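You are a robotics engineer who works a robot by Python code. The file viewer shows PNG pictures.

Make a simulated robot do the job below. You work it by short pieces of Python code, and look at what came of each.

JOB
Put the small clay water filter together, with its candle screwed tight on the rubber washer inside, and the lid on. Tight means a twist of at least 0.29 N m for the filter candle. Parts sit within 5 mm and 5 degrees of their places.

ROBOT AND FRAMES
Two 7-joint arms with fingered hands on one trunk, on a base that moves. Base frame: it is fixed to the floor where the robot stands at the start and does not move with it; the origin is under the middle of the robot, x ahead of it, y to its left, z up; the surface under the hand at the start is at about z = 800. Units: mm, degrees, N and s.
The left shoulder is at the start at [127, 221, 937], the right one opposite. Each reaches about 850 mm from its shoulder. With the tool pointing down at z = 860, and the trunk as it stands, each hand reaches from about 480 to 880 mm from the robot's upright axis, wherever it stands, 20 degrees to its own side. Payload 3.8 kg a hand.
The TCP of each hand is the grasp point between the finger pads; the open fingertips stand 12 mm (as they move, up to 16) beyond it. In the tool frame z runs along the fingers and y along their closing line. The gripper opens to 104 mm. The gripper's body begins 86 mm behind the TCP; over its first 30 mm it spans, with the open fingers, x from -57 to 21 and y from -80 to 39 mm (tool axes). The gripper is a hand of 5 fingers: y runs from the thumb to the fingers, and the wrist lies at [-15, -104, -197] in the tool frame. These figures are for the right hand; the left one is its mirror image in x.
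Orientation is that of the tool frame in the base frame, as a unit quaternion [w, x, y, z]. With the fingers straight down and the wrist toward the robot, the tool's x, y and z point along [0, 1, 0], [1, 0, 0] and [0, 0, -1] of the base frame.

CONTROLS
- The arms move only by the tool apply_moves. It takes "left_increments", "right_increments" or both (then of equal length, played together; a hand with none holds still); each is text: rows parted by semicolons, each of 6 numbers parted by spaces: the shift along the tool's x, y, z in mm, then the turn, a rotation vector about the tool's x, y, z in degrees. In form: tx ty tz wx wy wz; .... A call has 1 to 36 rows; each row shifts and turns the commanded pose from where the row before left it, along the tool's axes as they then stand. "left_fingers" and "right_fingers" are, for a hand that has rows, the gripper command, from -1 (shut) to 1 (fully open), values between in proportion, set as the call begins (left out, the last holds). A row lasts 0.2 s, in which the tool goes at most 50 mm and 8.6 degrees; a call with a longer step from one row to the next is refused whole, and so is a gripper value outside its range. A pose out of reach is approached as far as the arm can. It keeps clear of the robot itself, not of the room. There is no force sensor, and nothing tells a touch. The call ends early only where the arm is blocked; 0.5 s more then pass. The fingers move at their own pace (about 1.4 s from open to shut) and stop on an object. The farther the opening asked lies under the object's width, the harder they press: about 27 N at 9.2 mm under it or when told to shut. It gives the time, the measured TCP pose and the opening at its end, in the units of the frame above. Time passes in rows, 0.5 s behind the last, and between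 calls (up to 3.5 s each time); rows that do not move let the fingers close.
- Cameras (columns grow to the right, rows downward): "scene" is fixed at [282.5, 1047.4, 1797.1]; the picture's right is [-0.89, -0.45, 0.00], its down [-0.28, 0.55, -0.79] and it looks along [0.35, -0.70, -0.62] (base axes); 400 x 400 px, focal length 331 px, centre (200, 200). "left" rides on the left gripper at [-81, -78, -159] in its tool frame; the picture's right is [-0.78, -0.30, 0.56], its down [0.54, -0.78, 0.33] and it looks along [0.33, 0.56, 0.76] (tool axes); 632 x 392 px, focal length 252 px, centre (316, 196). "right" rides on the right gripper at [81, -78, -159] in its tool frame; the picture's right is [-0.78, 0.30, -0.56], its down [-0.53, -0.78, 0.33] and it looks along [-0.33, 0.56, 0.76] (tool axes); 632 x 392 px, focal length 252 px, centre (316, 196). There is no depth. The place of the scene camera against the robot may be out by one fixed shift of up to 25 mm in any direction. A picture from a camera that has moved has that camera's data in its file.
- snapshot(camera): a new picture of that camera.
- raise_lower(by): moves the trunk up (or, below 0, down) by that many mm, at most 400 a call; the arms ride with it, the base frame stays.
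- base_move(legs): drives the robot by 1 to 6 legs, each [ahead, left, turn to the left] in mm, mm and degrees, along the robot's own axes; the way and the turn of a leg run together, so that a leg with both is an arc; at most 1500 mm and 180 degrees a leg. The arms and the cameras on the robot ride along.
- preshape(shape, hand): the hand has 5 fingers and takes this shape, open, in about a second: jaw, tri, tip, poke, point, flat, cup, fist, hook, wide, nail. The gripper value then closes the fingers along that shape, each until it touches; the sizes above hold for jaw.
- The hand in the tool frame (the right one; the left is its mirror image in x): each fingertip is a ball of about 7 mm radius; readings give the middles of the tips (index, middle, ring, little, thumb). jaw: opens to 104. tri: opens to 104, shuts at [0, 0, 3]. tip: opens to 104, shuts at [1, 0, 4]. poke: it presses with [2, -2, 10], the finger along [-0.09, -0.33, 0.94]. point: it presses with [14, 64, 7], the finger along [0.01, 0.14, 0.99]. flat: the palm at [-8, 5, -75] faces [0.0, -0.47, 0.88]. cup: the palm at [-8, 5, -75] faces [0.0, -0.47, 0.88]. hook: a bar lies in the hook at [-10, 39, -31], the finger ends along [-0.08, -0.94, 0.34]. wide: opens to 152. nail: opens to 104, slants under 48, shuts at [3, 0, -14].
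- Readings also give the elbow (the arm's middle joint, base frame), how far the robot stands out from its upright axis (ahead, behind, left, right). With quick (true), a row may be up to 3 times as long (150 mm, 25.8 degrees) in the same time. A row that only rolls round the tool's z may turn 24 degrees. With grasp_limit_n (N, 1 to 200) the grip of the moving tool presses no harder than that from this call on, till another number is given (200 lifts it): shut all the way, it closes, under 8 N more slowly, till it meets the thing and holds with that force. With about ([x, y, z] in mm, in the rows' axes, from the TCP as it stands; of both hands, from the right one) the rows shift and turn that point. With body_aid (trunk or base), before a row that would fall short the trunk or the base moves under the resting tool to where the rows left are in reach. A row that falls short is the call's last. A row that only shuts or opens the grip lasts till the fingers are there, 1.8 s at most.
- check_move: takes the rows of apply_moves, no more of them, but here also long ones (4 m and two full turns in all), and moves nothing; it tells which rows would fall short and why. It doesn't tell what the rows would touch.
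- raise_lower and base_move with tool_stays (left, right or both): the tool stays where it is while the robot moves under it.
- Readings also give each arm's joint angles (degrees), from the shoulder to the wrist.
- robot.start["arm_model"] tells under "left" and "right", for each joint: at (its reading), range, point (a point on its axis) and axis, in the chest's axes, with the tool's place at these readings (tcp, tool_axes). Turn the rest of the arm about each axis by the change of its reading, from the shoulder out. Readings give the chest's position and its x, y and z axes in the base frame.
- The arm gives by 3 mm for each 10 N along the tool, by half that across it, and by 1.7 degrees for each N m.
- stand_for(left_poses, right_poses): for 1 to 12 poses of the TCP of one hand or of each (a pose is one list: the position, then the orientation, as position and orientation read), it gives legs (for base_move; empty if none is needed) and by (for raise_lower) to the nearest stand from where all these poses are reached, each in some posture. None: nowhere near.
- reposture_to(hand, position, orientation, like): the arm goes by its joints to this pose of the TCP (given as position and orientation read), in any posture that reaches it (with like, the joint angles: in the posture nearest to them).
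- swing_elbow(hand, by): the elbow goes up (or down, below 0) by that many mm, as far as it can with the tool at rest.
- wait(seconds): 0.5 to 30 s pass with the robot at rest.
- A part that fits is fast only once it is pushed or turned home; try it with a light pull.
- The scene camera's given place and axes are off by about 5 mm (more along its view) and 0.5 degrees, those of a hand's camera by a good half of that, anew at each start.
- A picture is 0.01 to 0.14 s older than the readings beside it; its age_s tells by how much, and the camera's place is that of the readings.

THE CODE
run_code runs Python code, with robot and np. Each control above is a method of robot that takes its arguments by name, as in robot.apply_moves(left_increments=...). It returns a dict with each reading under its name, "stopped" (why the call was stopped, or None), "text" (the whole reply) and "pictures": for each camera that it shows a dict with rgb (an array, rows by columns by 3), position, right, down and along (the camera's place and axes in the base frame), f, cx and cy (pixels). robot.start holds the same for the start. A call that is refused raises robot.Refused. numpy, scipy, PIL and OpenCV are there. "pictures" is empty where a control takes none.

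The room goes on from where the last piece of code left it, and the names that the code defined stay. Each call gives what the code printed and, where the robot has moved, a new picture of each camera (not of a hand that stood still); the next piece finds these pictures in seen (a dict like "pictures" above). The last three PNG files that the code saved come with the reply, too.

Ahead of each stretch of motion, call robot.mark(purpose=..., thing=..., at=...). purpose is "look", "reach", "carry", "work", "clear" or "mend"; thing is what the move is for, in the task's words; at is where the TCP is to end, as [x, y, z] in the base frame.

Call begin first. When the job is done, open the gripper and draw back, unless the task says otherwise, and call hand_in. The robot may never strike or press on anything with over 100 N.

Request:
begin()

```text
The code runs in /workdir/runs/start0.
clock: 0.0
left_position: [385.4, 334.0, 1150.9]
left_orientation: [0.0, 0.707, 0.707, 0.0]
left_finger_gap: 103.8
left_shape: jaw
left_fingertips: [[-6.2, 57.5, 3.4], [10.9, 59.1, 4.9], [28.2, 60.1, -0.4], [42.9, 56.5, -18.7], [-0.1, -59.5, 2.1]]
left_joint angles: [42.2, 120.6, 40.5, 96.2, 121.3, -102.8, 25.5]
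left_elbow: [96.7, 462.5, 1099.4]
right_position: [538.9, 2.6, 1195.7]
right_orientation: [0.0, 0.707, 0.707, -0.001]
right_finger_gap: 103.5
right_shape: jaw
right_fingertips: [[6.5, 57.9, 2.6], [-10.5, 58.8, 4.2], [-27.9, 59.6, -0.2], [-43.3, 57.1, -18.7], [0.2, -59.1, 1.7]]
right_joint angles: [158.6, 2.0, -63.2, 48.4, -103.2, 114.8, -134.9]
right_elbow: [327.7, -207.3, 1149.8]
trunk travel left (down, up): [-50.0, 406.0]
robot x, y, heading: [-0.7, -3.9, 0.1]
stands out: [615.0, 324.0, 539.0, 303.0]
chest position: [89.9, -0.8, 953.1]
chest axes: [[0.9097, 0.0, -0.4153], [0.0, 1.0, -0.0001], [0.4153, 0.0001, 0.9097]]
at 0 s; pictures: scene, right, left
```

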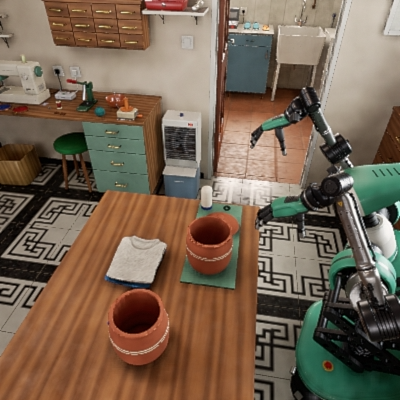

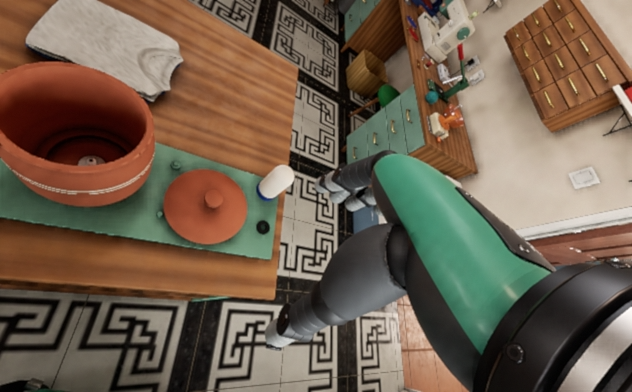

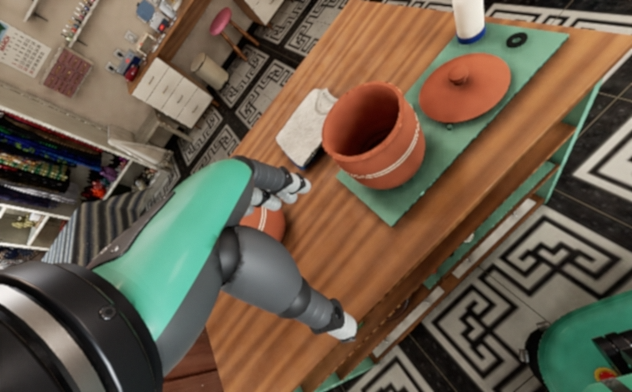

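```python
from PIL import Image
import cv2
S=robot.start
print(S.keys())
for k,v in S['pictures'].items():
    print(k,{a:(b if a!='rgb' else b.shape) for a,b in v.items()})
print(S['arm_model'])
def save(p,name,box=None,z=3):
    im=Image.fromarray(p['rgb'])
    if box: im=im.crop(box)
    im=im.resize((int(im.width*z),int(im.height*z)),Image.BICUBIC); im.save(name)
P0=S['pictures']
save(P0['scene'],'s.png',(80,160,280,390),5)
save(P0['right'],'r.png',(0,40,320,290),4)
save(P0['left'],'l.png',(300,0,600,240),4)
```

```text
dict_keys(['stopped', 'text', 'clock', 'left_position', 'left_orientation', 'left_finger_gap', 'left_shape', 'left_fingertips', 'left_joint angles', 'left_elbow', 'right_position', 'right_orientation', 'right_finger_gap', 'right_shape', 'right_fingertips', 'right_joint angles', 'right_elbow', 'trunk travel left (down, up)', 'robot x, y, heading', 'stands out', 'chest position', 'chest axes', 'pictures', 'arm_model'])
scene {'position': array([ 282.5, 1047.4, 1797.1]), 'right': array([-0.8931, -0.4499,  0.    ]), 'down': array([-0.278 ,  0.5519, -0.7862]), 'along': array([ 0.3537, -0.7021, -0.618 ]), 'f': 330.6, 'cx': 200.0, 'cy': 200.0, 'age_s': 0.048, 'rgb': (400, 400, 3)}
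right {'position': array([ 460.7,   83.4, 1357.6]), 'right': array([ 0.2969, -0.7766,  0.5557]), 'down': array([-0.7773, -0.5346, -0.3316]), 'along': array([ 0.5546, -0.3335, -0.7624]), 'f': 251.8, 'cx': 316.0, 'cy': 196.0, 'age_s': 0.026, 'rgb': (392, 632, 3)}
left {'position': array([ 309. ,  253.1, 1311.6]), 'right': array([-0.2972, -0.7748, -0.558 ]), 'down': array([-0.7761,  0.5364, -0.3316]), 'along': array([ 0.5562,  0.3346, -0.7607]), 'f': 251.8, 'cx': 316.0, 'cy': 196.0, 'age_s': 0.031, 'rgb': (392, 632, 3)}
{'left': {'at': [42.17, 120.57, 40.49, 96.17, 121.32, -102.84, 25.53], 'range': [[-66.0, 170.0], [-23.0, 147.0], [-147.0, 147.0], [2.0, 144.0], [-164.0, 164.0], [-115.0, 115.0], [-172.0, 172.0]], 'point': [[39.6, 152.0, 0.2], [39.6, 221.0, 0.2], [9.7, 296.4, 33.2], [-54.6, 462.6, 137.6], [-40.6, 442.7, 243.9], [9.3, 348.9, 439.9], [57.7, 348.9, 413.7]], 'axis': [[0.0, -1.0, -0.0001], [0.741, 0.0, 0.6715], [0.3416, -0.861, -0.3769], [0.9209, 0.3868, -0.0491], [-0.2236, 0.4209, -0.8791], [-0.2058, -0.902, -0.3795], [-0.8792, 0.0001, 0.4765]], 'slides': [False, False, False, False, False, False, False], 'tcp': [186.2, 333.9, 303.9], 'tool_axes': [[0.0004, 1.0, 0.0006], [0.9097, -0.0006, 0.4154], [0.4154, 0.0004, -0.9097]]}, 'right': {'at': [158.58, 2.03, -63.15, 48.38, -103.21, 114.82, -134.87], 'range': [[-66.0, 170.0], [-23.0, 147.0], [-147.0, 147.0], [2.0, 144.0], [-164.0, 164.0], [-115.0, 115.0], [-172.0, 172.0]], 'point': [[39.6, -152.2, 0.1], [39.6, -221.2, 0.1], [71.6, -224.3, 81.6], [134.0, -205.2, 277.6], [143.4, -156.0, 374.4], [129.3, -12.6, 544.7], [177.6, -12.6, 518.4]], 'axis': [[0.0, -1.0, -0.0001], [0.931, 0.0001, -0.3649], [0.3647, -0.0355, 0.9305], [-0.8365, -0.4514, 0.3106], [-0.0635, 0.643, 0.7633], [-0.3386, 0.7055, -0.6225], [0.8787, 0.0005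, -0.4774]], 'slides': [False, False, False, False, False, False, False], 'tcp': [306.1, 2.5, 408.5], 'tool_axes': [[-0.0004, 1.0, 0.0004], [0.9101, 0.0002, 0.4145], [0.4145, 0.0005, -0.9101]]}}
at 0 s; pictures: s.png, r.png, l.png
```

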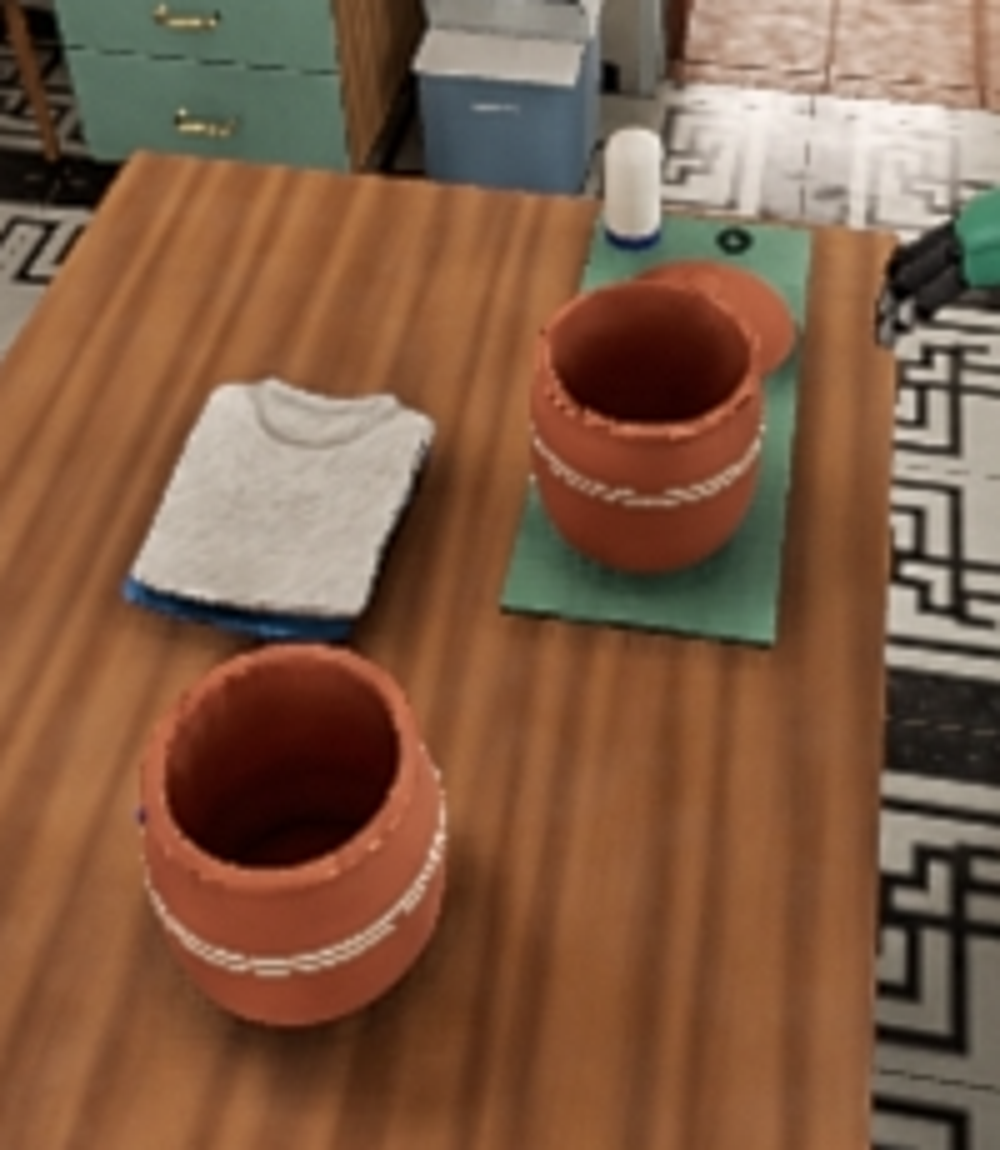

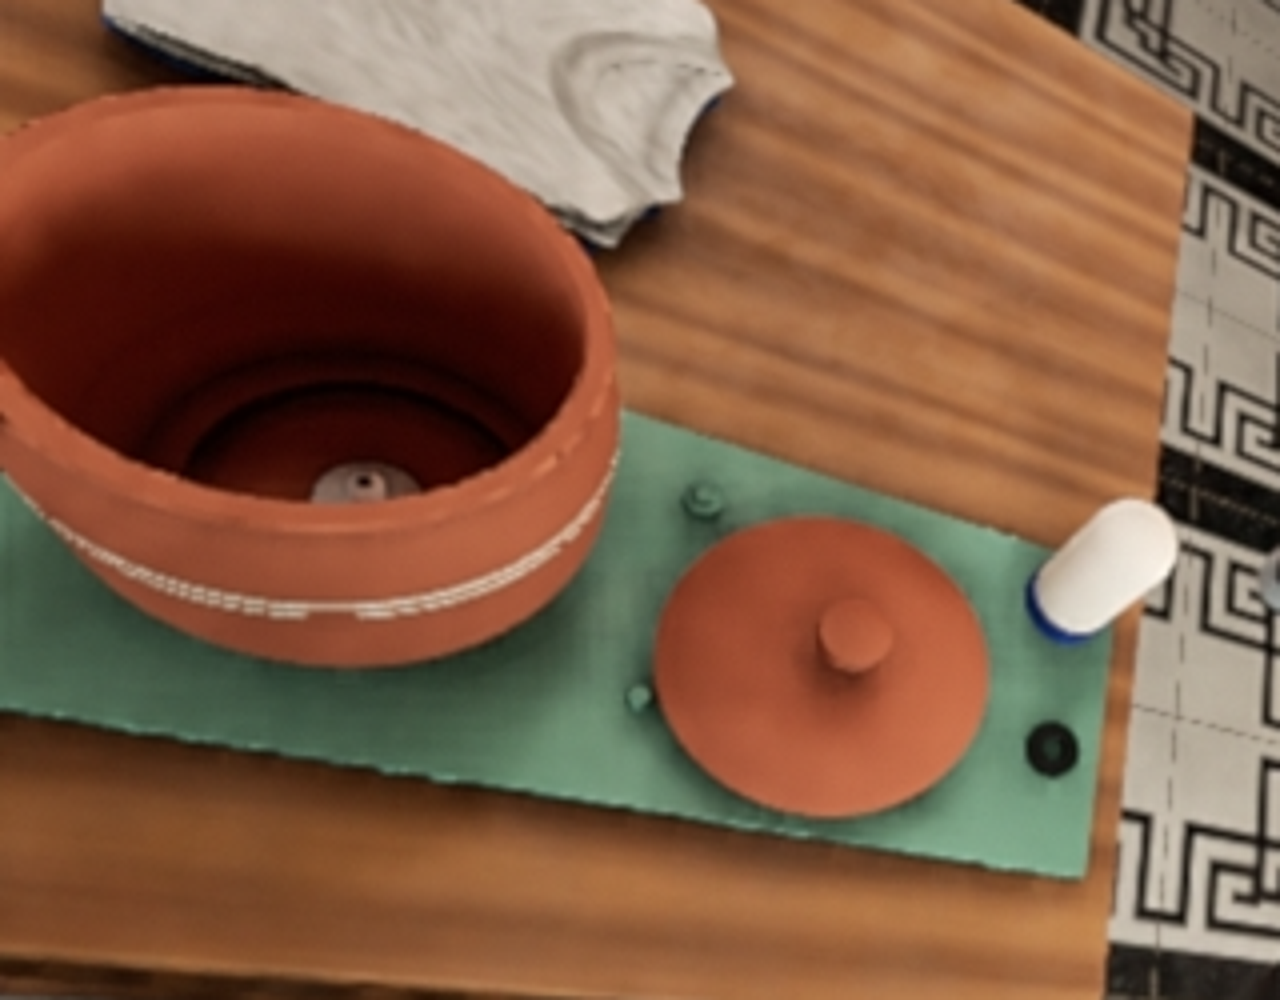

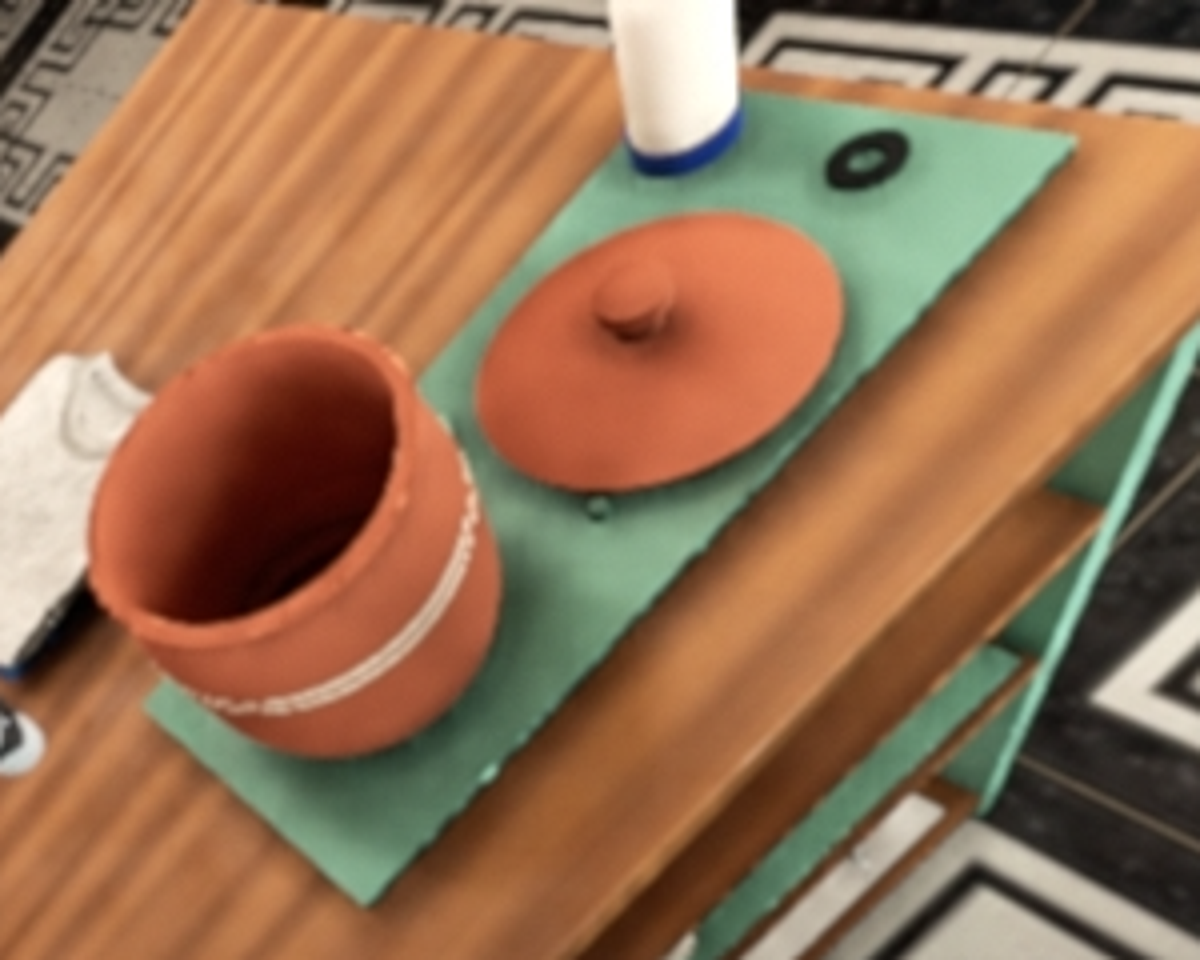

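```python
def ray(p,u,v):
    d=p['along']+p['right']*(u-p['cx'])/p['f']+p['down']*(v-p['cy'])/p['f']
    return np.array(p['position'],float), d/np.linalg.norm(d)
def onz(p,u,v,z):
    o,d=ray(p,u,v); return o+d*(z-o[2])/d[2]
def proj(p,X):
    X=np.asarray(X,float)-p['position']
    z=X@p['along']
    return np.stack([p['cx']+p['f']*(X@p['right'])/z,p['cy']+p['f']*(X@p['down'])/z],-1)
def tri(obs):
    A=np.zeros((3,3));b=np.zeros(3)
    for p,u,v in obs:
        o,d=ray(p,u,v);M=np.eye(3)-np.outer(d,d);A+=M;b+=M@o
    X=np.linalg.solve(A,b)
    return X.round(1),[(proj(p,X)-[u,v]).round(1) for p,u,v in obs]
sc,R0,L0=P0['scene'],P0['right'],P0['left']
s=lambda x,y:(sc,80+x/5,160+y/5)
r=lambda x,y:(R0,x/4,40+y/4)
l=lambda x,y:(L0,300+x/4,y/4)
print('washer',tri([s(734,240),r(1052,748),l(867,159)]))
print('washer',tri([r(1052,748),l(867,159)]))
print('knob',tri([r(856,634),l(635,290)]))
print('matcorner near right',tri([s(812,230),r(1085,879),l(1077,139)]))
print('matcorner near left',tri([s(774,644),l(368,906)]))
print('matcorner far left',tri([s(501,608),l(146,708)]))
print('bead',tri([r(638,697),l(598,507)]))
print('candle top',tri([r(1140,535),s(633,142)]))
for z in (800,805,810,815):
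    print(z,onz(*r(1052,748),z).round(),onz(*l(867,159),z).round(),onz(*s(734,240),z).round())
save(R0,'r.png',(140,140,310,270),8)
save(L0,'l.png',(410,0,560,140),8)
save(sc,'s.png',(95,280,185,375),10)
```

```text
washer (array([694.1, -48.8, 830.2]), [array([0.7, 0.9]), array([ 0. , -2.9]), array([ 3.1, -2. ])])
washer (array([693.4, -49.1, 826.6]), [array([-0.6, -2.2]), array([ 3.4, -0.4])])
knob (array([672. ,  74.8, 874.9]), [array([-0.6, -2.3]), array([2.7, 0.1])])
matcorner near right (array([637.3, -97.9, 827.7]), [array([0.5, 0.8]), array([-0.6, -3.1]), array([ 5., -3.])])
matcorner near left (array([500. , 337.5, 817.4]), [array([0.2, 0.2]), array([-0.2, -0.5])])
matcorner far left (array([687.6, 399. , 816.7]), [array([0.6, 0.8]), array([-0.5, -1.4])])
bead (array([610.4, 138.4, 830.1]), [array([-0.7, -2.5]), array([2.7, 0.3])])
candle top (array([782.6, -20.2, 929.3]), [array([ 2.1, -2.4]), array([1. , 1.2])])
800 [701. -60. 800.] [719. -62. 800.] [712. -88. 800.]
805 [699. -58. 805.] [715. -59. 805.] [710. -82. 805.]
810 [697. -57. 810.] [711. -56. 810.] [708. -76. 810.]
815 [694. -56. 815.] [707. -53. 815.] [706. -71. 815.]
at 0 s; pictures: r.png, l.png, s.png
```

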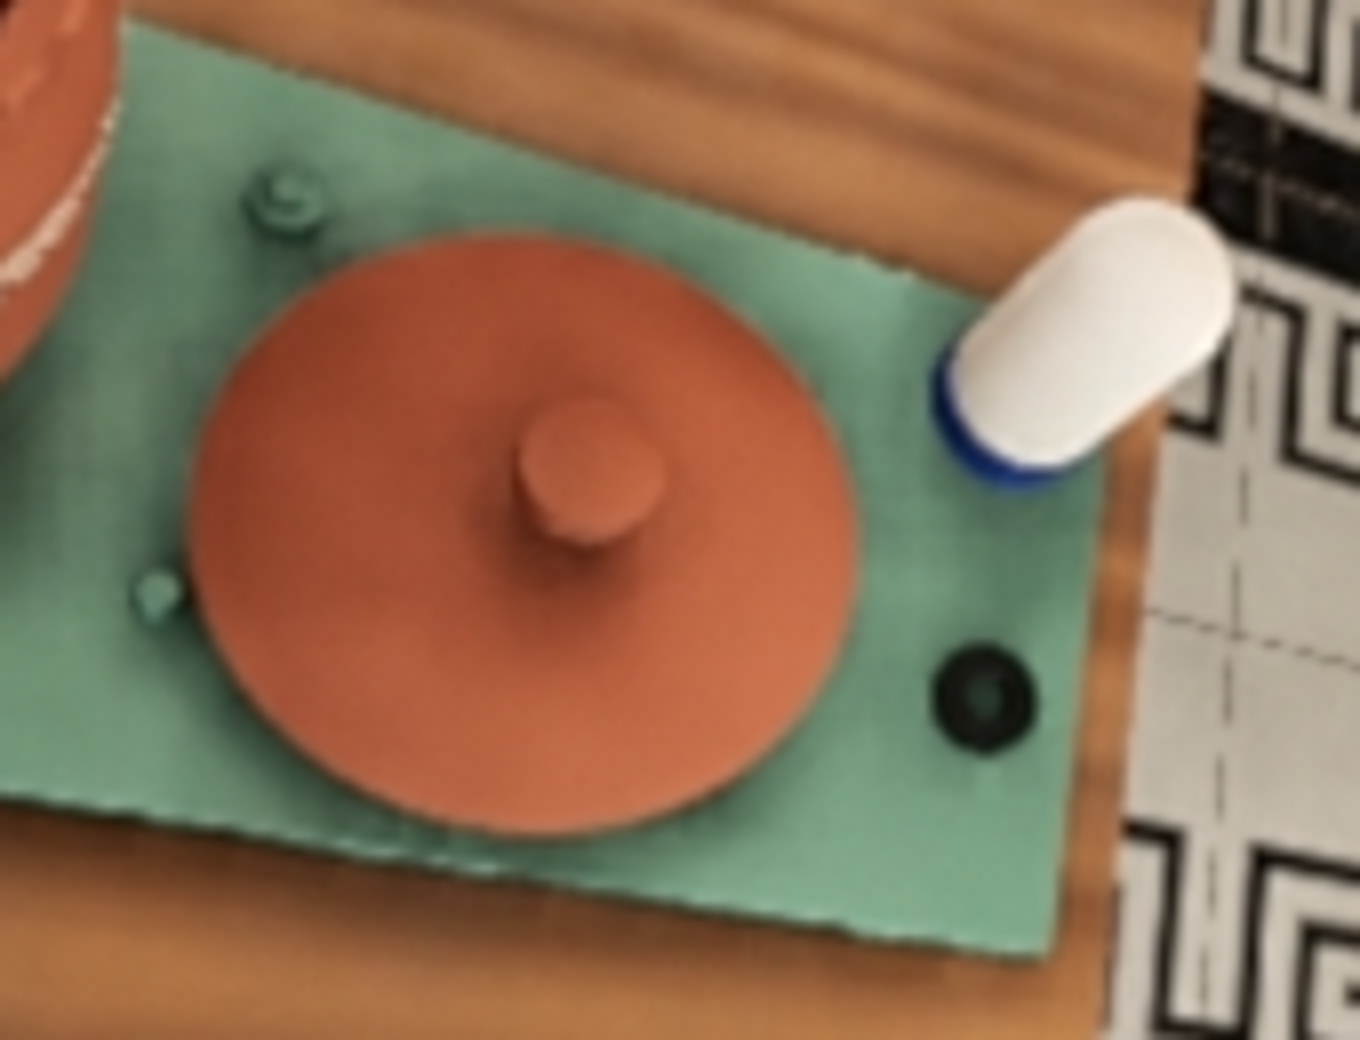

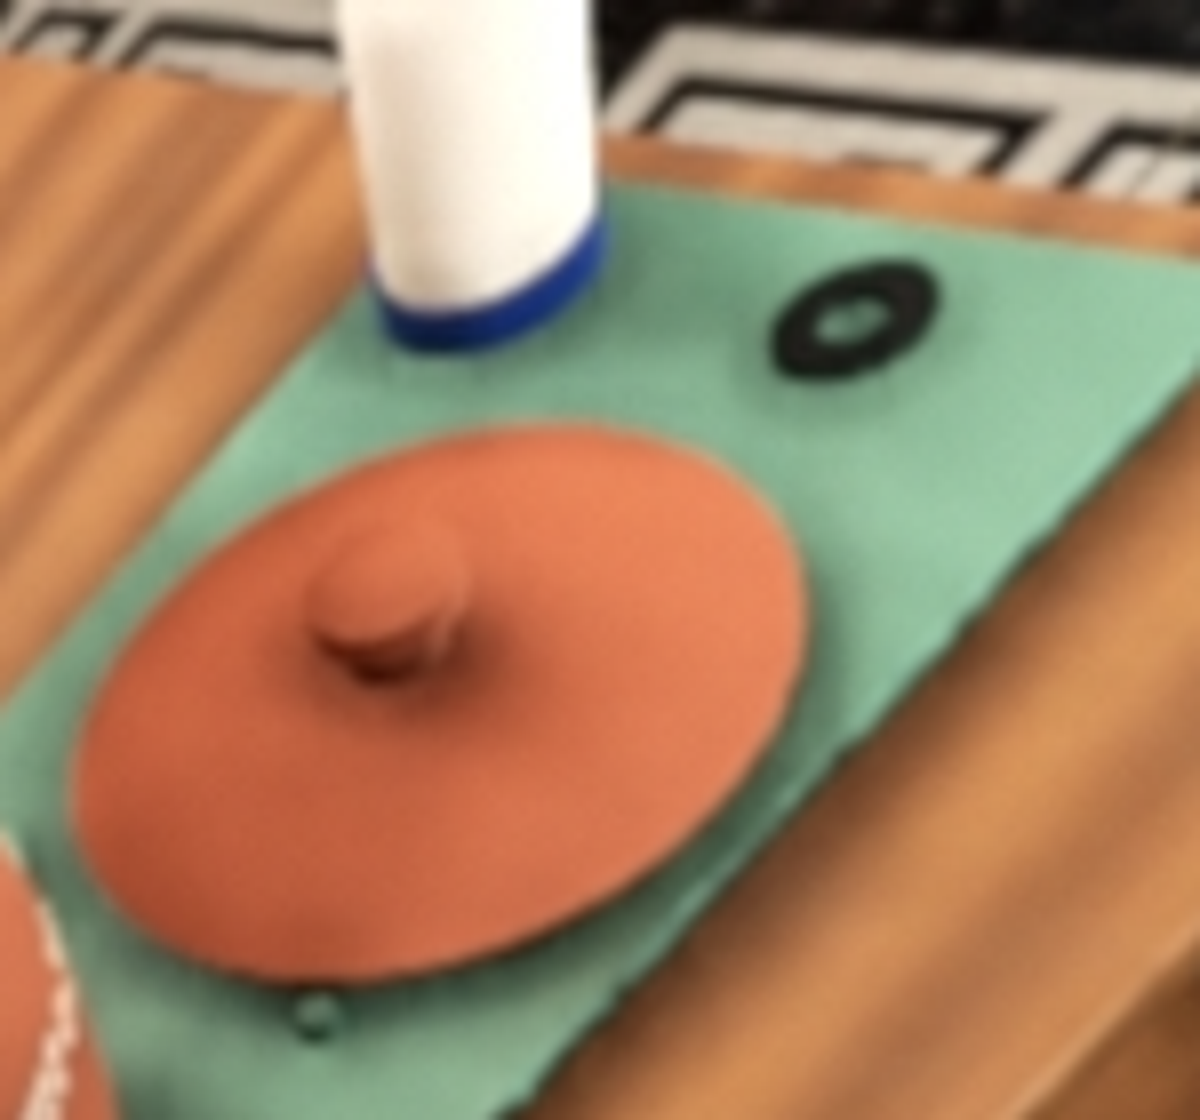

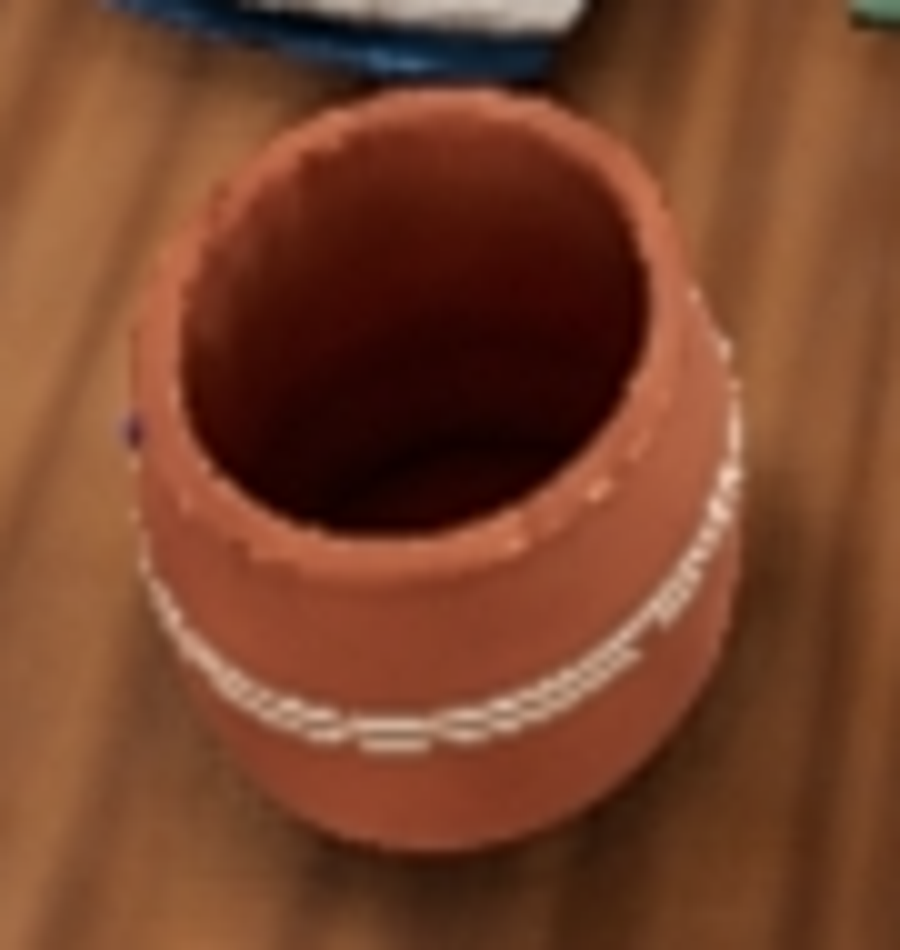

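```python
def gam(p,g=0.6):
    q=dict(p); q['rgb']=(255*(p['rgb']/255.)**g).astype(np.uint8); return q
save(gam(R0),'r.png',(0,50,170,220),7)
save(gam(L0),'l.png',(310,70,440,200),9)
save(gam(sc),'s.png',(175,180,250,295),10)
```

```text
at 0 s; pictures: r.png, l.png, s.png
```

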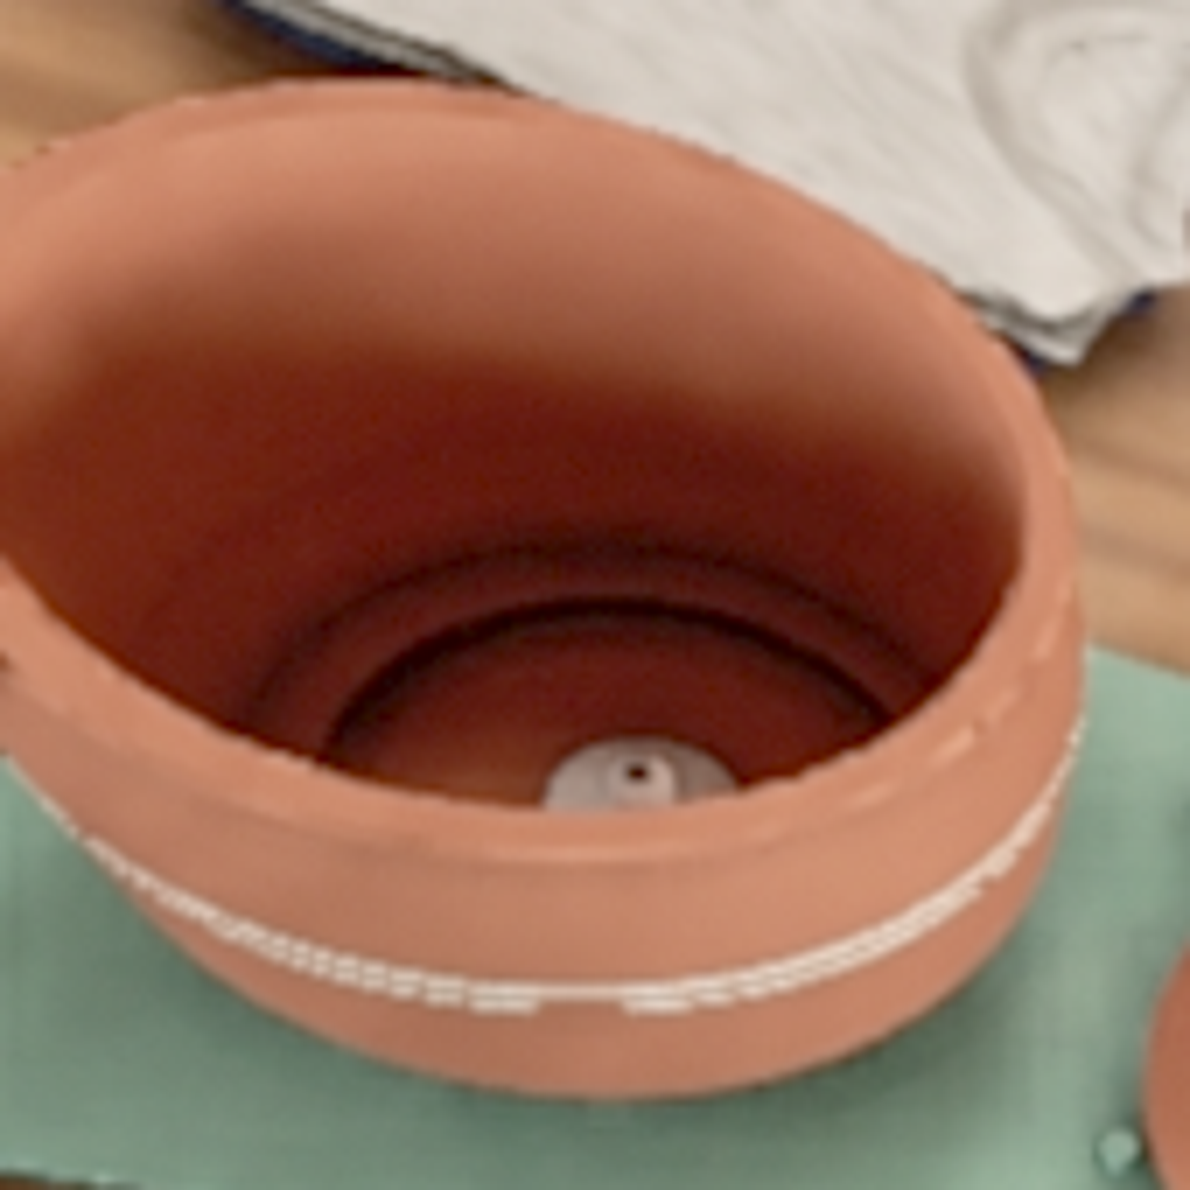

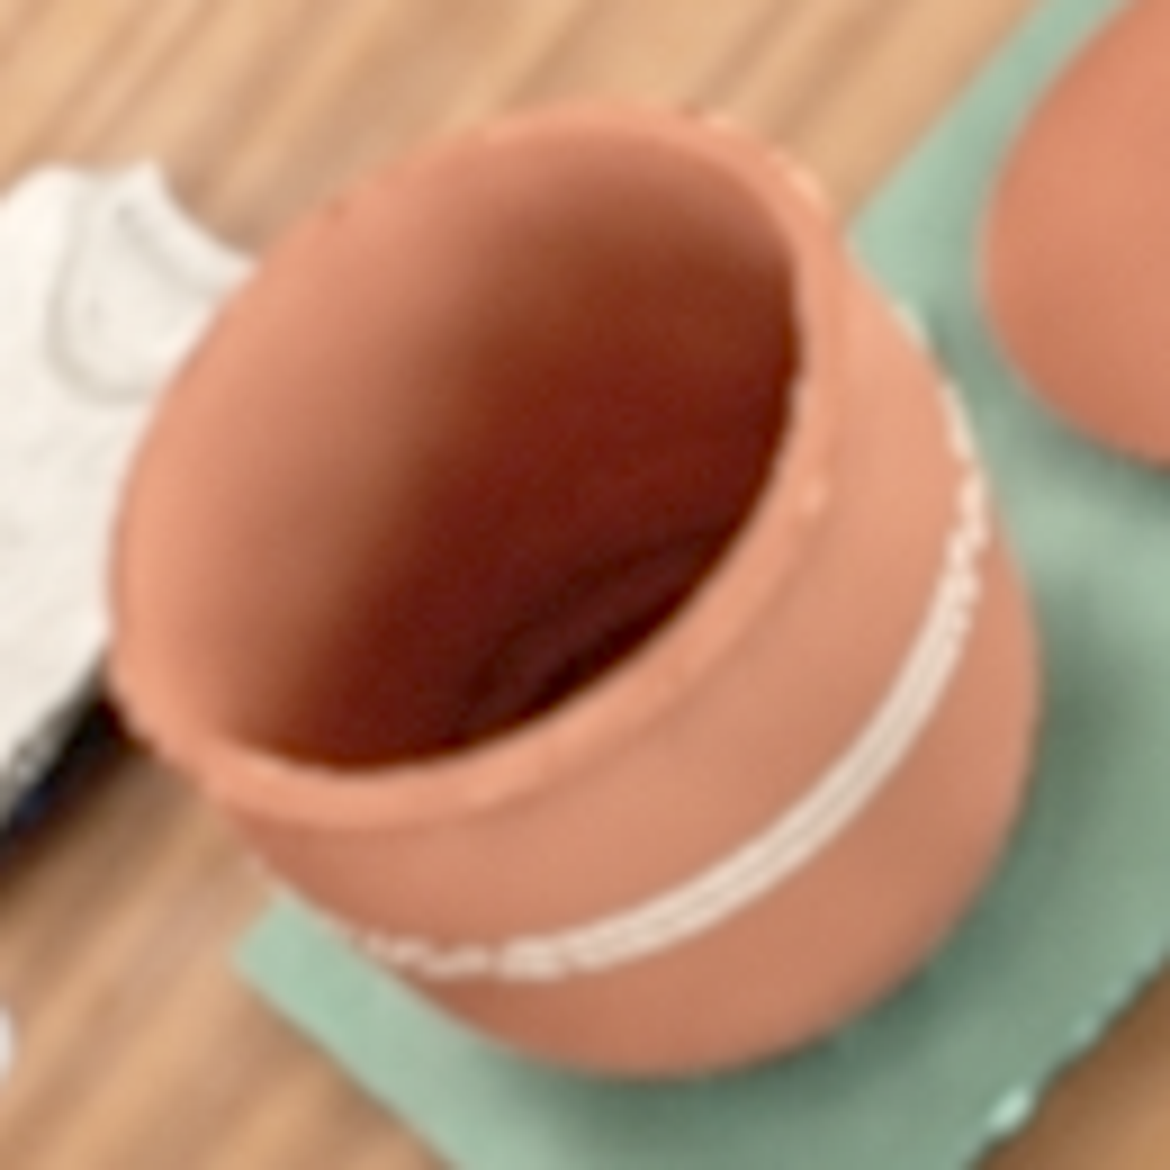

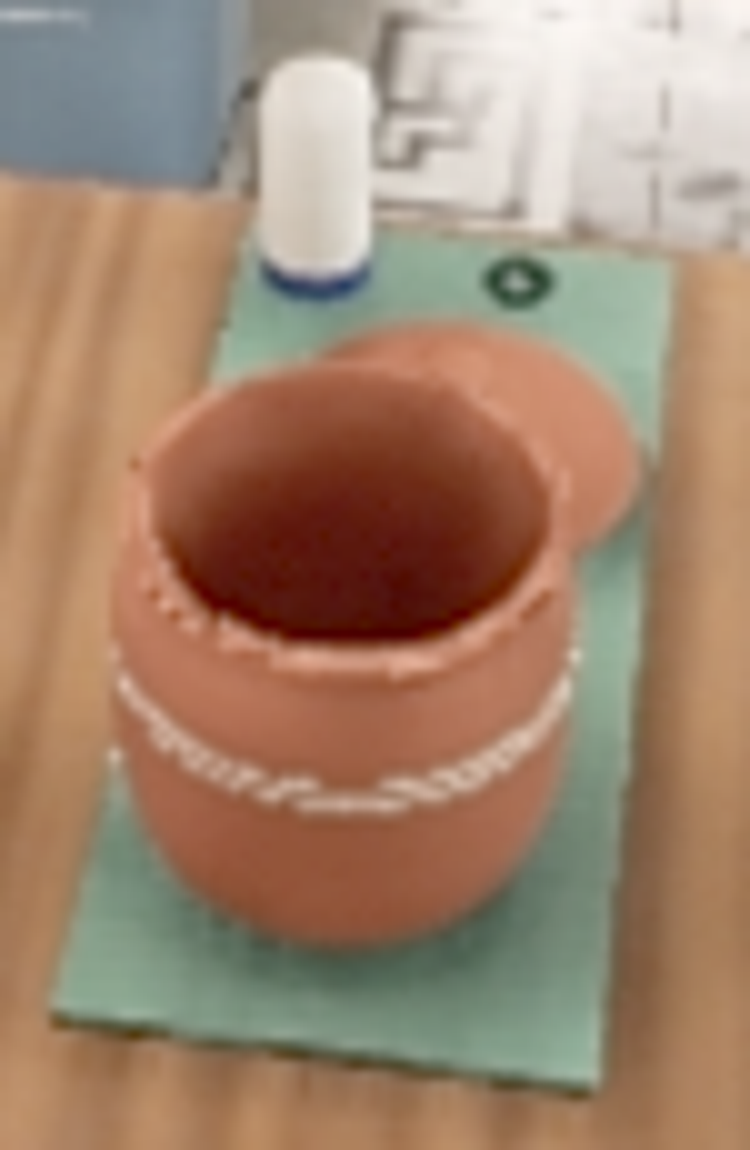

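```python
from scipy.optimize import least_squares
from scipy.spatial.transform import Rotation as Rot
def cor(p,c):
    # c: rot(3, deg, camera axes), shift (3, camera axes)
    M=np.stack([p['right'],p['down'],p['along']],1)
    U,_,Vt=np.linalg.svd(M);M=U@Vt
    M2=M@Rot.from_rotvec(np.radians(c[:3])).as_matrix()
    q=dict(p);q['right'],q['down'],q['along']=M2.T;q['position']=p['position']+M@c[3:6];return q
def cr(pts,o,z): return np.array(pts,float)/z+np.array(o)
TH=np.linspace(0,2*np.pi,361)
def circ(c,r): return np.stack([c[0]+r*np.cos(TH),c[1]+r*np.sin(TH),c[2]+0*TH],1)
def cres(p,pts,c,r):
    # signed px distance to projected horizontal circle
    pts=np.asarray(pts,float)
    def g(u):
        d=p['along'][None]+np.outer((u[:,0]-p['cx'])/p['f'],p['right'])+np.outer((u[:,1]-p['cy'])/p['f'],p['down'])
        X=p['position']+d*((c[2]-p['position'][2])/d[:,2])[:,None]
        return np.hypot(X[:,0]-c[0],X[:,1]-c[1])-r
    g0=g(pts);gx=g(pts+[.1,0])-g0;gy=g(pts+[0,.1])-g0
    return g0/np.hypot(gx,gy)*.1
D=[]
D+=[('right',R0,'Uo',cr([(0,168),(100,125),(200,95),(350,78),(500,90),(650,130),(800,195),(930,275),(1020,370),(1070,480)],(0,50),7))]
D+=[('right',R0,'Ui',cr([(0,555),(100,650),(200,715),(300,760),(450,797),(600,810),(750,785),(850,748),(950,680),(1010,590),(1025,520)],(0,50),7))]
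D+=[('left',L0,'Uo',cr([(112,640),(112,550),(150,420),(250,275),(350,190),(480,120),(600,100),(720,122)],(310,70),9))]
D+=[('left',L0,'Ui',cr([(250,750),(350,770),(450,755),(550,710),(650,640),(750,520),(795,400),(797,280)],(310,70),9))]
D+=[('scene',sc,'Uo',cr([(135,470),(200,398),(300,362),(400,365),(500,410)],(175,180),10))]
D+=[('scene',sc,'Ui',cr([(155,520),(200,590),(280,632),(360,642),(450,622),(520,575),(552,515)],(175,180),10))]
D+=[('right',R0,'lid',cr([(188,520),(230,400),(350,280),(520,232),(700,280),(820,400),(860,540),(810,700),(690,800),(540,835),(380,800),(250,690)],(140,140),8))]
D+=[('left',L0,'lid',cr([(72,800),(130,640),(280,500),(430,435),(560,420),(700,455),(790,540),(808,630),(750,780),(600,905),(450,965),(300,980),(150,925)],(410,0),8))]
D+=[('scene',sc,'lid',cr([(350,345),(450,322),(550,350),(620,410),(640,470),(610,530)],(175,180),10))]
D+=[('right',R0,'wash',cr([(932,697),(985,643),(1038,697),(985,755)],(140,140),8))]
D+=[('left',L0,'wash',cr([(771,340),(830,277),(900,261),(940,295),(890,360),(820,380)],(410,0),8))]
D+=[('scene',sc,'wash',cr([(485,283),(518,258),(552,283),(518,309)],(175,180),10))]
PT=[('c1',[('scene',)+s(812,230),('right',R0,140+1052/8,140+957/8),('left',)+l(1077,139)]),
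    ('c2',[('scene',sc,175+598/10,180+1085/10),('left',)+l(368,906)]),
    ('c3',[('scene',sc,175+52/10,180+1015/10),('left',)+l(146,708)]),
    ('peg',[('right',R0,140+158/8,140+595/8),('left',L0,410+318/8,1013/8)]),
    ('knob',[('right',R0,140+592/8,140+468/8),('left',L0,410+388/8,580/8)]),
    ('tc',[('scene',)+s(137,151),('right',R0,1195/4,40+115/4),('left',L0,300+200/4,-1)]),
    ]
def unpack(x):
    C={'scene':x[0:6],'right':x[6:12],'left':x[12:18]}
    G={'Uo':(x[18:21],x[21]),'Ui':(x[18:21],x[22]),'lid':(x[23:26],x[26]),'wash':(x[27:30],x[30])}
    return C,G,x[31:].reshape(-1,3)
def res(x):
    C,G,Q=unpack(x);o=[]
    for n,p,g,pts in D:o+=list(cres(cor(p,C[n]),pts,*G[g])/0.5)
    for (nm,ob),X in zip(PT[:5],Q):
        for n,p,u,v in ob:o+=list((proj(cor(p,C[n]),X)-[u,v])/0.6)
    o+=list(C['scene']/[.5,.5,.5,14,14,14])+list(C['right']/[.3,.3,.3,3,3,3])+list(C['left']/[.3,.3,.3,3,3,3])
    o+=[(Q[0,2]-Q[1,2])/1,(Q[0,2]-Q[2,2])/1]
    return np.array(o)
x0=np.r_[np.zeros(18),610,260,970,80,72,680,70,840,75,693,-49,828,16,637,-98,820,500,337,817,688,399,817,610,138,830,672,75,875]
f=least_squares(res,x0);C,G,Q=unpack(f.x)
np.set_printoptions(suppress=True,precision=2,linewidth=150)
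print(C,G,Q,np.sqrt(np.mean(f.fun**2)),sep='\n');print(f.fun.round(1))
```

```text
{'scene': array([-0.06, -0.17, -0.14,  4.76,  6.82, -2.17]), 'right': array([ 0.15,  0.34, -0.09, -2.87, -2.83,  3.48]), 'left': array([-0.07,  0.15,  0.42,  1.04, -0.33, -5.21])}
{'Uo': (array([634.23, 266.44, 976.9 ]), np.float64(78.71769522494634)), 'Ui': (array([634.23, 266.44, 976.9 ]), np.float64(70.00410297019029)), 'lid': (array([677.72,  70.47, 823.81]), np.float64(81.99250965061428)), 'wash': (array([698.7 , -55.76, 816.36]), np.float64(16.567877853260338))}
[[ 644.11 -108.59  808.43]
 [ 498.43  337.11  808.38]
 [ 687.25  399.2   808.29]
 [ 614.35  135.27  821.88]
 [ 674.68   71.93  871.06]]
0.7379954588152882
[ 1.3 -0.2  0.4  0.9  0.4 -1.3 -2.1 -0.2  0.8  1.3  0.6 -1.  -0.4  0.3  0.4  1.4 -0.2 -0.7 -0.5  0.1  1.3  0.2 -0.8 -0.9 -0.7 -0.6  0.4 -0.2 -0.6
  0.4 -0.  -0.3 -1.  -0.5 -0.  -0.4  0.4  0.2 -0.3 -0.2 -0.5 -1.6  0.1 -0.4 -0.3 -0.4 -0.9 -0.5  1.1  1.2 -2.1 -1.9  0.5  1.1  0.3 -0.6 -1.3 -1.1
  0.   0.7  0.1  0.8  0.   1.3  1.8  1.  -0.9 -1.1 -0.3  1.5  1.1  0.8  0.5 -1.4 -0.5  0.9 -0.1 -0.6  0.3  0.1  0.   0.2 -0.2  0.  -0.4  0.   0.5
 -0.3  0.1  0.3 -0.4  0.4 -0.5  0.7 -0.7  0.9  0.  -0.1  0.3  0.  -0.1 -0.3 -0.   0.2  0.4 -0.  -0.3 -0.2 -0.  -0.2  0.2  0.1  0.   0.1 -0.1 -0.
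 -0.1 -0.3 -0.3  0.3  0.5 -0.2  0.5  1.1 -0.3 -1.  -0.9  1.2 -0.2  0.5  1.4  0.3 -0.1 -1.7  0.1  0.1]
at 0 s; pictures: none, as the robot has not moved
```

```python
scc,R0c,L0c=cor(sc,C['scene']),cor(R0,C['right']),cor(L0,C['left'])
def onaxis(p,u,v,xy):
    o,d=ray(p,u,v); t=(np.array(xy)-o[:2])@d[:2]/(d[:2]@d[:2]); X=o+t*d; return X
U=np.array([634.2,266.4])
print('stud top',onaxis(R0c,637/7,50+772/7,U))
def fitc(obs,x0,fix={}):
    free=[i for i in range(4) if i not in fix]
    def mk(y):
        x=np.array(x0,float);x[free]=y
        for i in fix:x[i]=fix[i]
        return x
    f=least_squares(lambda y:np.concatenate([cres(p,pts,mk(y)[:3],mk(y)[3]) for p,pts in obs]),np.array(x0,float)[free])
    return mk(f.x).round(1),round(float(np.sqrt(np.mean(f.fun**2))),2)
fx={0:U[0],1:U[1]}
print('seat',fitc([(R0c,cr([(545,800),(570,762),(640,738),(700,752),(738,785)],(0,50),7))],[0,0,830,22],fx))
print('floor ring',fitc([(R0c,cr([(330,750),(400,670),(500,620),(610,603),(750,630),(880,715)],(0,50),7))],[0,0,830,52],fx))
print('ring2',fitc([(R0c,cr([(255,700),(340,610),(450,562),(600,545),(750,570),(920,670)],(0,50),7))],[0,0,830,62],fx))
print('stripe',fitc([(R0c,cr([(50,815),(200,915),(400,975),(600,992),(800,968),(950,905),(1060,780)],(0,50),7)),(L0c,cr([(380,945),(540,955),(700,905),(850,790),(940,620),(965,480)],(310,70),9))],[0,0,920,85],fx))
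# lower pot
lo=cr([(440,88),(330,120),(230,190),(160,280),(135,380),(560,110),(650,185),(690,280)],(95,280),10)
li=cr([(182,350),(195,440),(260,510),(380,540),(500,515),(600,425),(648,320),(630,230)],(95,280),10)
for z in (960,970,980,990,1000,1010):
    print(z,fitc([(scc,lo)],[680,650,z,80],{2:z}),fitc([(scc,li)],[680,650,z,70],{2:z}))
# candle
for z in (808,812,816,820):
    print('candle base',z,fitc([(R0c,cr([(932,390),(945,440),(985,478),(1030,488)],(140,140),8)),(L0c,cr([(385,325),(440,352),(520,332),(590,280)],(410,0),8)),(scc,cr([(265,275),(318,298),(368,275)],(175,180),10))],[780,-20,z,24],{2:z}))
save(gam(L0,0.8),'l.png',(220,180,310,260),10)
```

```text
stud top [633.85 266.73 845.78]
seat (array([634.2, 266.4, 825.9,  18.6]), 0.14)
floor ring (array([634.2, 266.4, 826.5,  55.5]), 0.36)
ring2 (array([634.2, 266.4, 835.1,  67.8]), 0.18)
stripe (array([634.2, 266.4, 922. ,  85.5]), 0.64)
960 (array([681.8, 649.1, 960. ,  77.7]), 0.37) (array([681.7, 650.5, 960. ,  65.6]), 0.22)
970 (array([676.9, 653.9, 970. ,  76.7]), 0.37) (array([676.8, 655.3, 970. ,  64.8]), 0.22)
980 (array([672.1, 658.7, 980. ,  75.8]), 0.37) (array([671.9, 660.1, 980. ,  64.1]), 0.22)
990 (array([667.2, 663.5, 990. ,  74.9]), 0.37) (array([667. , 664.9, 990. ,  63.3]), 0.22)
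1000 (array([ 662.3,  668.3, 1000. ,   73.9]), 0.37) (array([ 662.2,  669.7, 1000. ,   62.5]), 0.22)
1010 (array([ 657.4,  673.1, 1010. ,   73. ]), 0.37) (array([ 657.3,  674.5, 1010. ,   61.7]), 0.22)
candle base 808 (array([791.6, -25.8, 808. ,  25.6]), 0.8)
candle base 812 (array([789.3, -24.6, 812. ,  25.9]), 0.54)
candle base 816 (array([787.1, -23.4, 816. ,  26.3]), 0.31)
candle base 820 (array([785. , -22.2, 820. ,  26.9]), 0.24)
at 0 s; pictures: l.png
```

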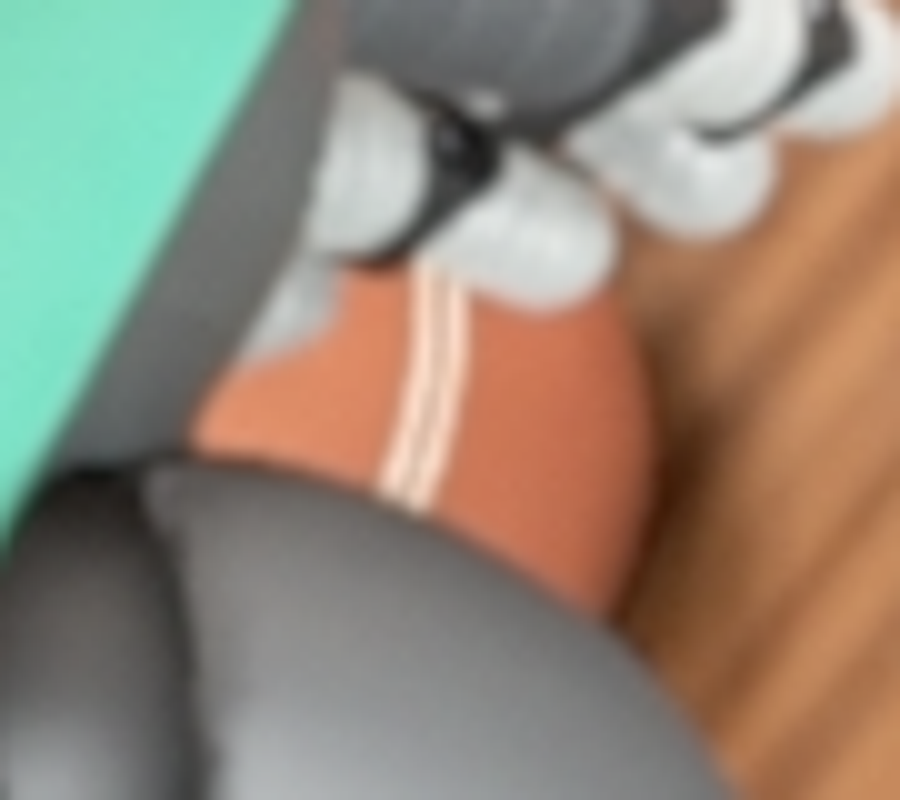

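```python
def q2R(q): return Rot.from_quat([q[1],q[2],q[3],q[0]]).as_matrix()
def R2q(R):
    x,y,z,w=Rot.from_matrix(R).as_quat(); return [float(w),float(x),float(y),float(z)]
def rv(v): return Rot.from_rotvec(np.radians(np.array(v,float))).as_matrix()
RD=np.array([[0,1,0],[1,0,0],[0,0,-1.]])
def Rt(yaw,tx=0,ty=0):
    # yaw about base z; tx>0 brings the wrist over the TCP
    return rv([0,0,yaw])@RD@rv([-tx,0,0])@rv([0,ty,0])
print(Rt(0,28)@np.array([-15,-104,-197]))
AM=S['arm_model']
def fk(h,q,full=False):
    m=AM[h];R=np.eye(3);t=np.zeros(3);pts=[];axs=[]
    for i in range(7):
        a=np.array(m['axis'][i]);a=a/np.linalg.norm(a);p=np.array(m['point'][i])
        pts.append(R@p+t);axs.append(R@a)
        Ri=rv(a*(q[i]-m['at'][i]));t=t+R@(p-Ri@p);R=R@Ri
    P=R@np.array(m['tcp'])+t;RR=R@np.array(m['tool_axes']).T
    return (P,RR,np.array(pts),np.array(axs)) if full else (P,RR)
def chest(st): return np.array(st['chest position']),np.array(st['chest axes']).T
cp,cR=chest(S)
for h in('left','right'):
    P,RR=fk(h,S[h+'_joint angles']);print(cp+cR@P,(cR@RR).round(2))
def pose(p,R): return [float(v) for v in p]+R2q(R)
W=np.array([698.7,-55.8,818]);CAN=np.array([786,-23,910]);LID=np.array([677,71,860]);LOW=np.array([674,657,975])
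rp=[pose(W,Rt(18)),pose(CAN,Rt(18)),pose([*U,840],Rt(18,13)),pose([*U,925],Rt(90)),pose([*U,925],Rt(-40)),pose([*U,1100],Rt(60))]
print(robot.stand_for(right_poses=rp))
e=np.array([-0.309,0.951,0])
U3=np.r_[U,960]
print(robot.stand_for(right_poses=[pose(U3-75*e,Rt(108))],left_poses=[pose(U3+75*e,Rt(-72))]))
L3=np.r_[LOW[:2],1150]
print(robot.stand_for(right_poses=[pose(L3-75*e,Rt(108))],left_poses=[pose(L3+75*e,Rt(-72))]))
# base front and table edge
print('table edge',[onz(R0c,u,v,803).round() for u,v in[(0,276),(140,289),(275,299)]],[onz(scc,u,v,803).round() for u,v in[(259,207),(254,395)]])
save(gam(sc,.8),'s.png',(240,80,400,400),4)
save(gam(R0,.7),'r.png',(250,130,632,392),3.5)
save(gam(L0,.7),'l.png',(400,180,632,392),4)
```

```text
[-184.31  -15.    125.12]
[ 385.47  332.97 1152.39] [[ 0.  1.  0.]
 [ 1. -0.  0.]
 [ 0.  0. -1.]]
[ 537.94    2.02 1197.5 ] [[-0.  1. -0.]
 [ 1.  0. -0.]
 [-0. -0. -1.]]
{'stopped': None, 'text': 'legs: [[150.0, 150.0, 0.0]]\nby: 100.0', 'legs': [[150.0, 150.0, 0.0]], 'by': 100.0, 'pictures': {}}
{'stopped': None, 'text': 'legs: [[225.0, 75.0, 0.0]]\nby: 0.0', 'legs': [[225.0, 75.0, 0.0]], 'by': 0.0, 'pictures': {}}
{'stopped': None, 'text': 'legs: None\nby: None', 'legs': None, 'by': None, 'pictures': {}}
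table edge [array([444., 249., 803.]), array([493.,  89., 803.]), array([ 572., -155.,  803.])] [array([ 573., -148.,  803.]), array([317., 640., 803.])]
at 0 s; pictures: scene, s.png, r.png, l.png
```

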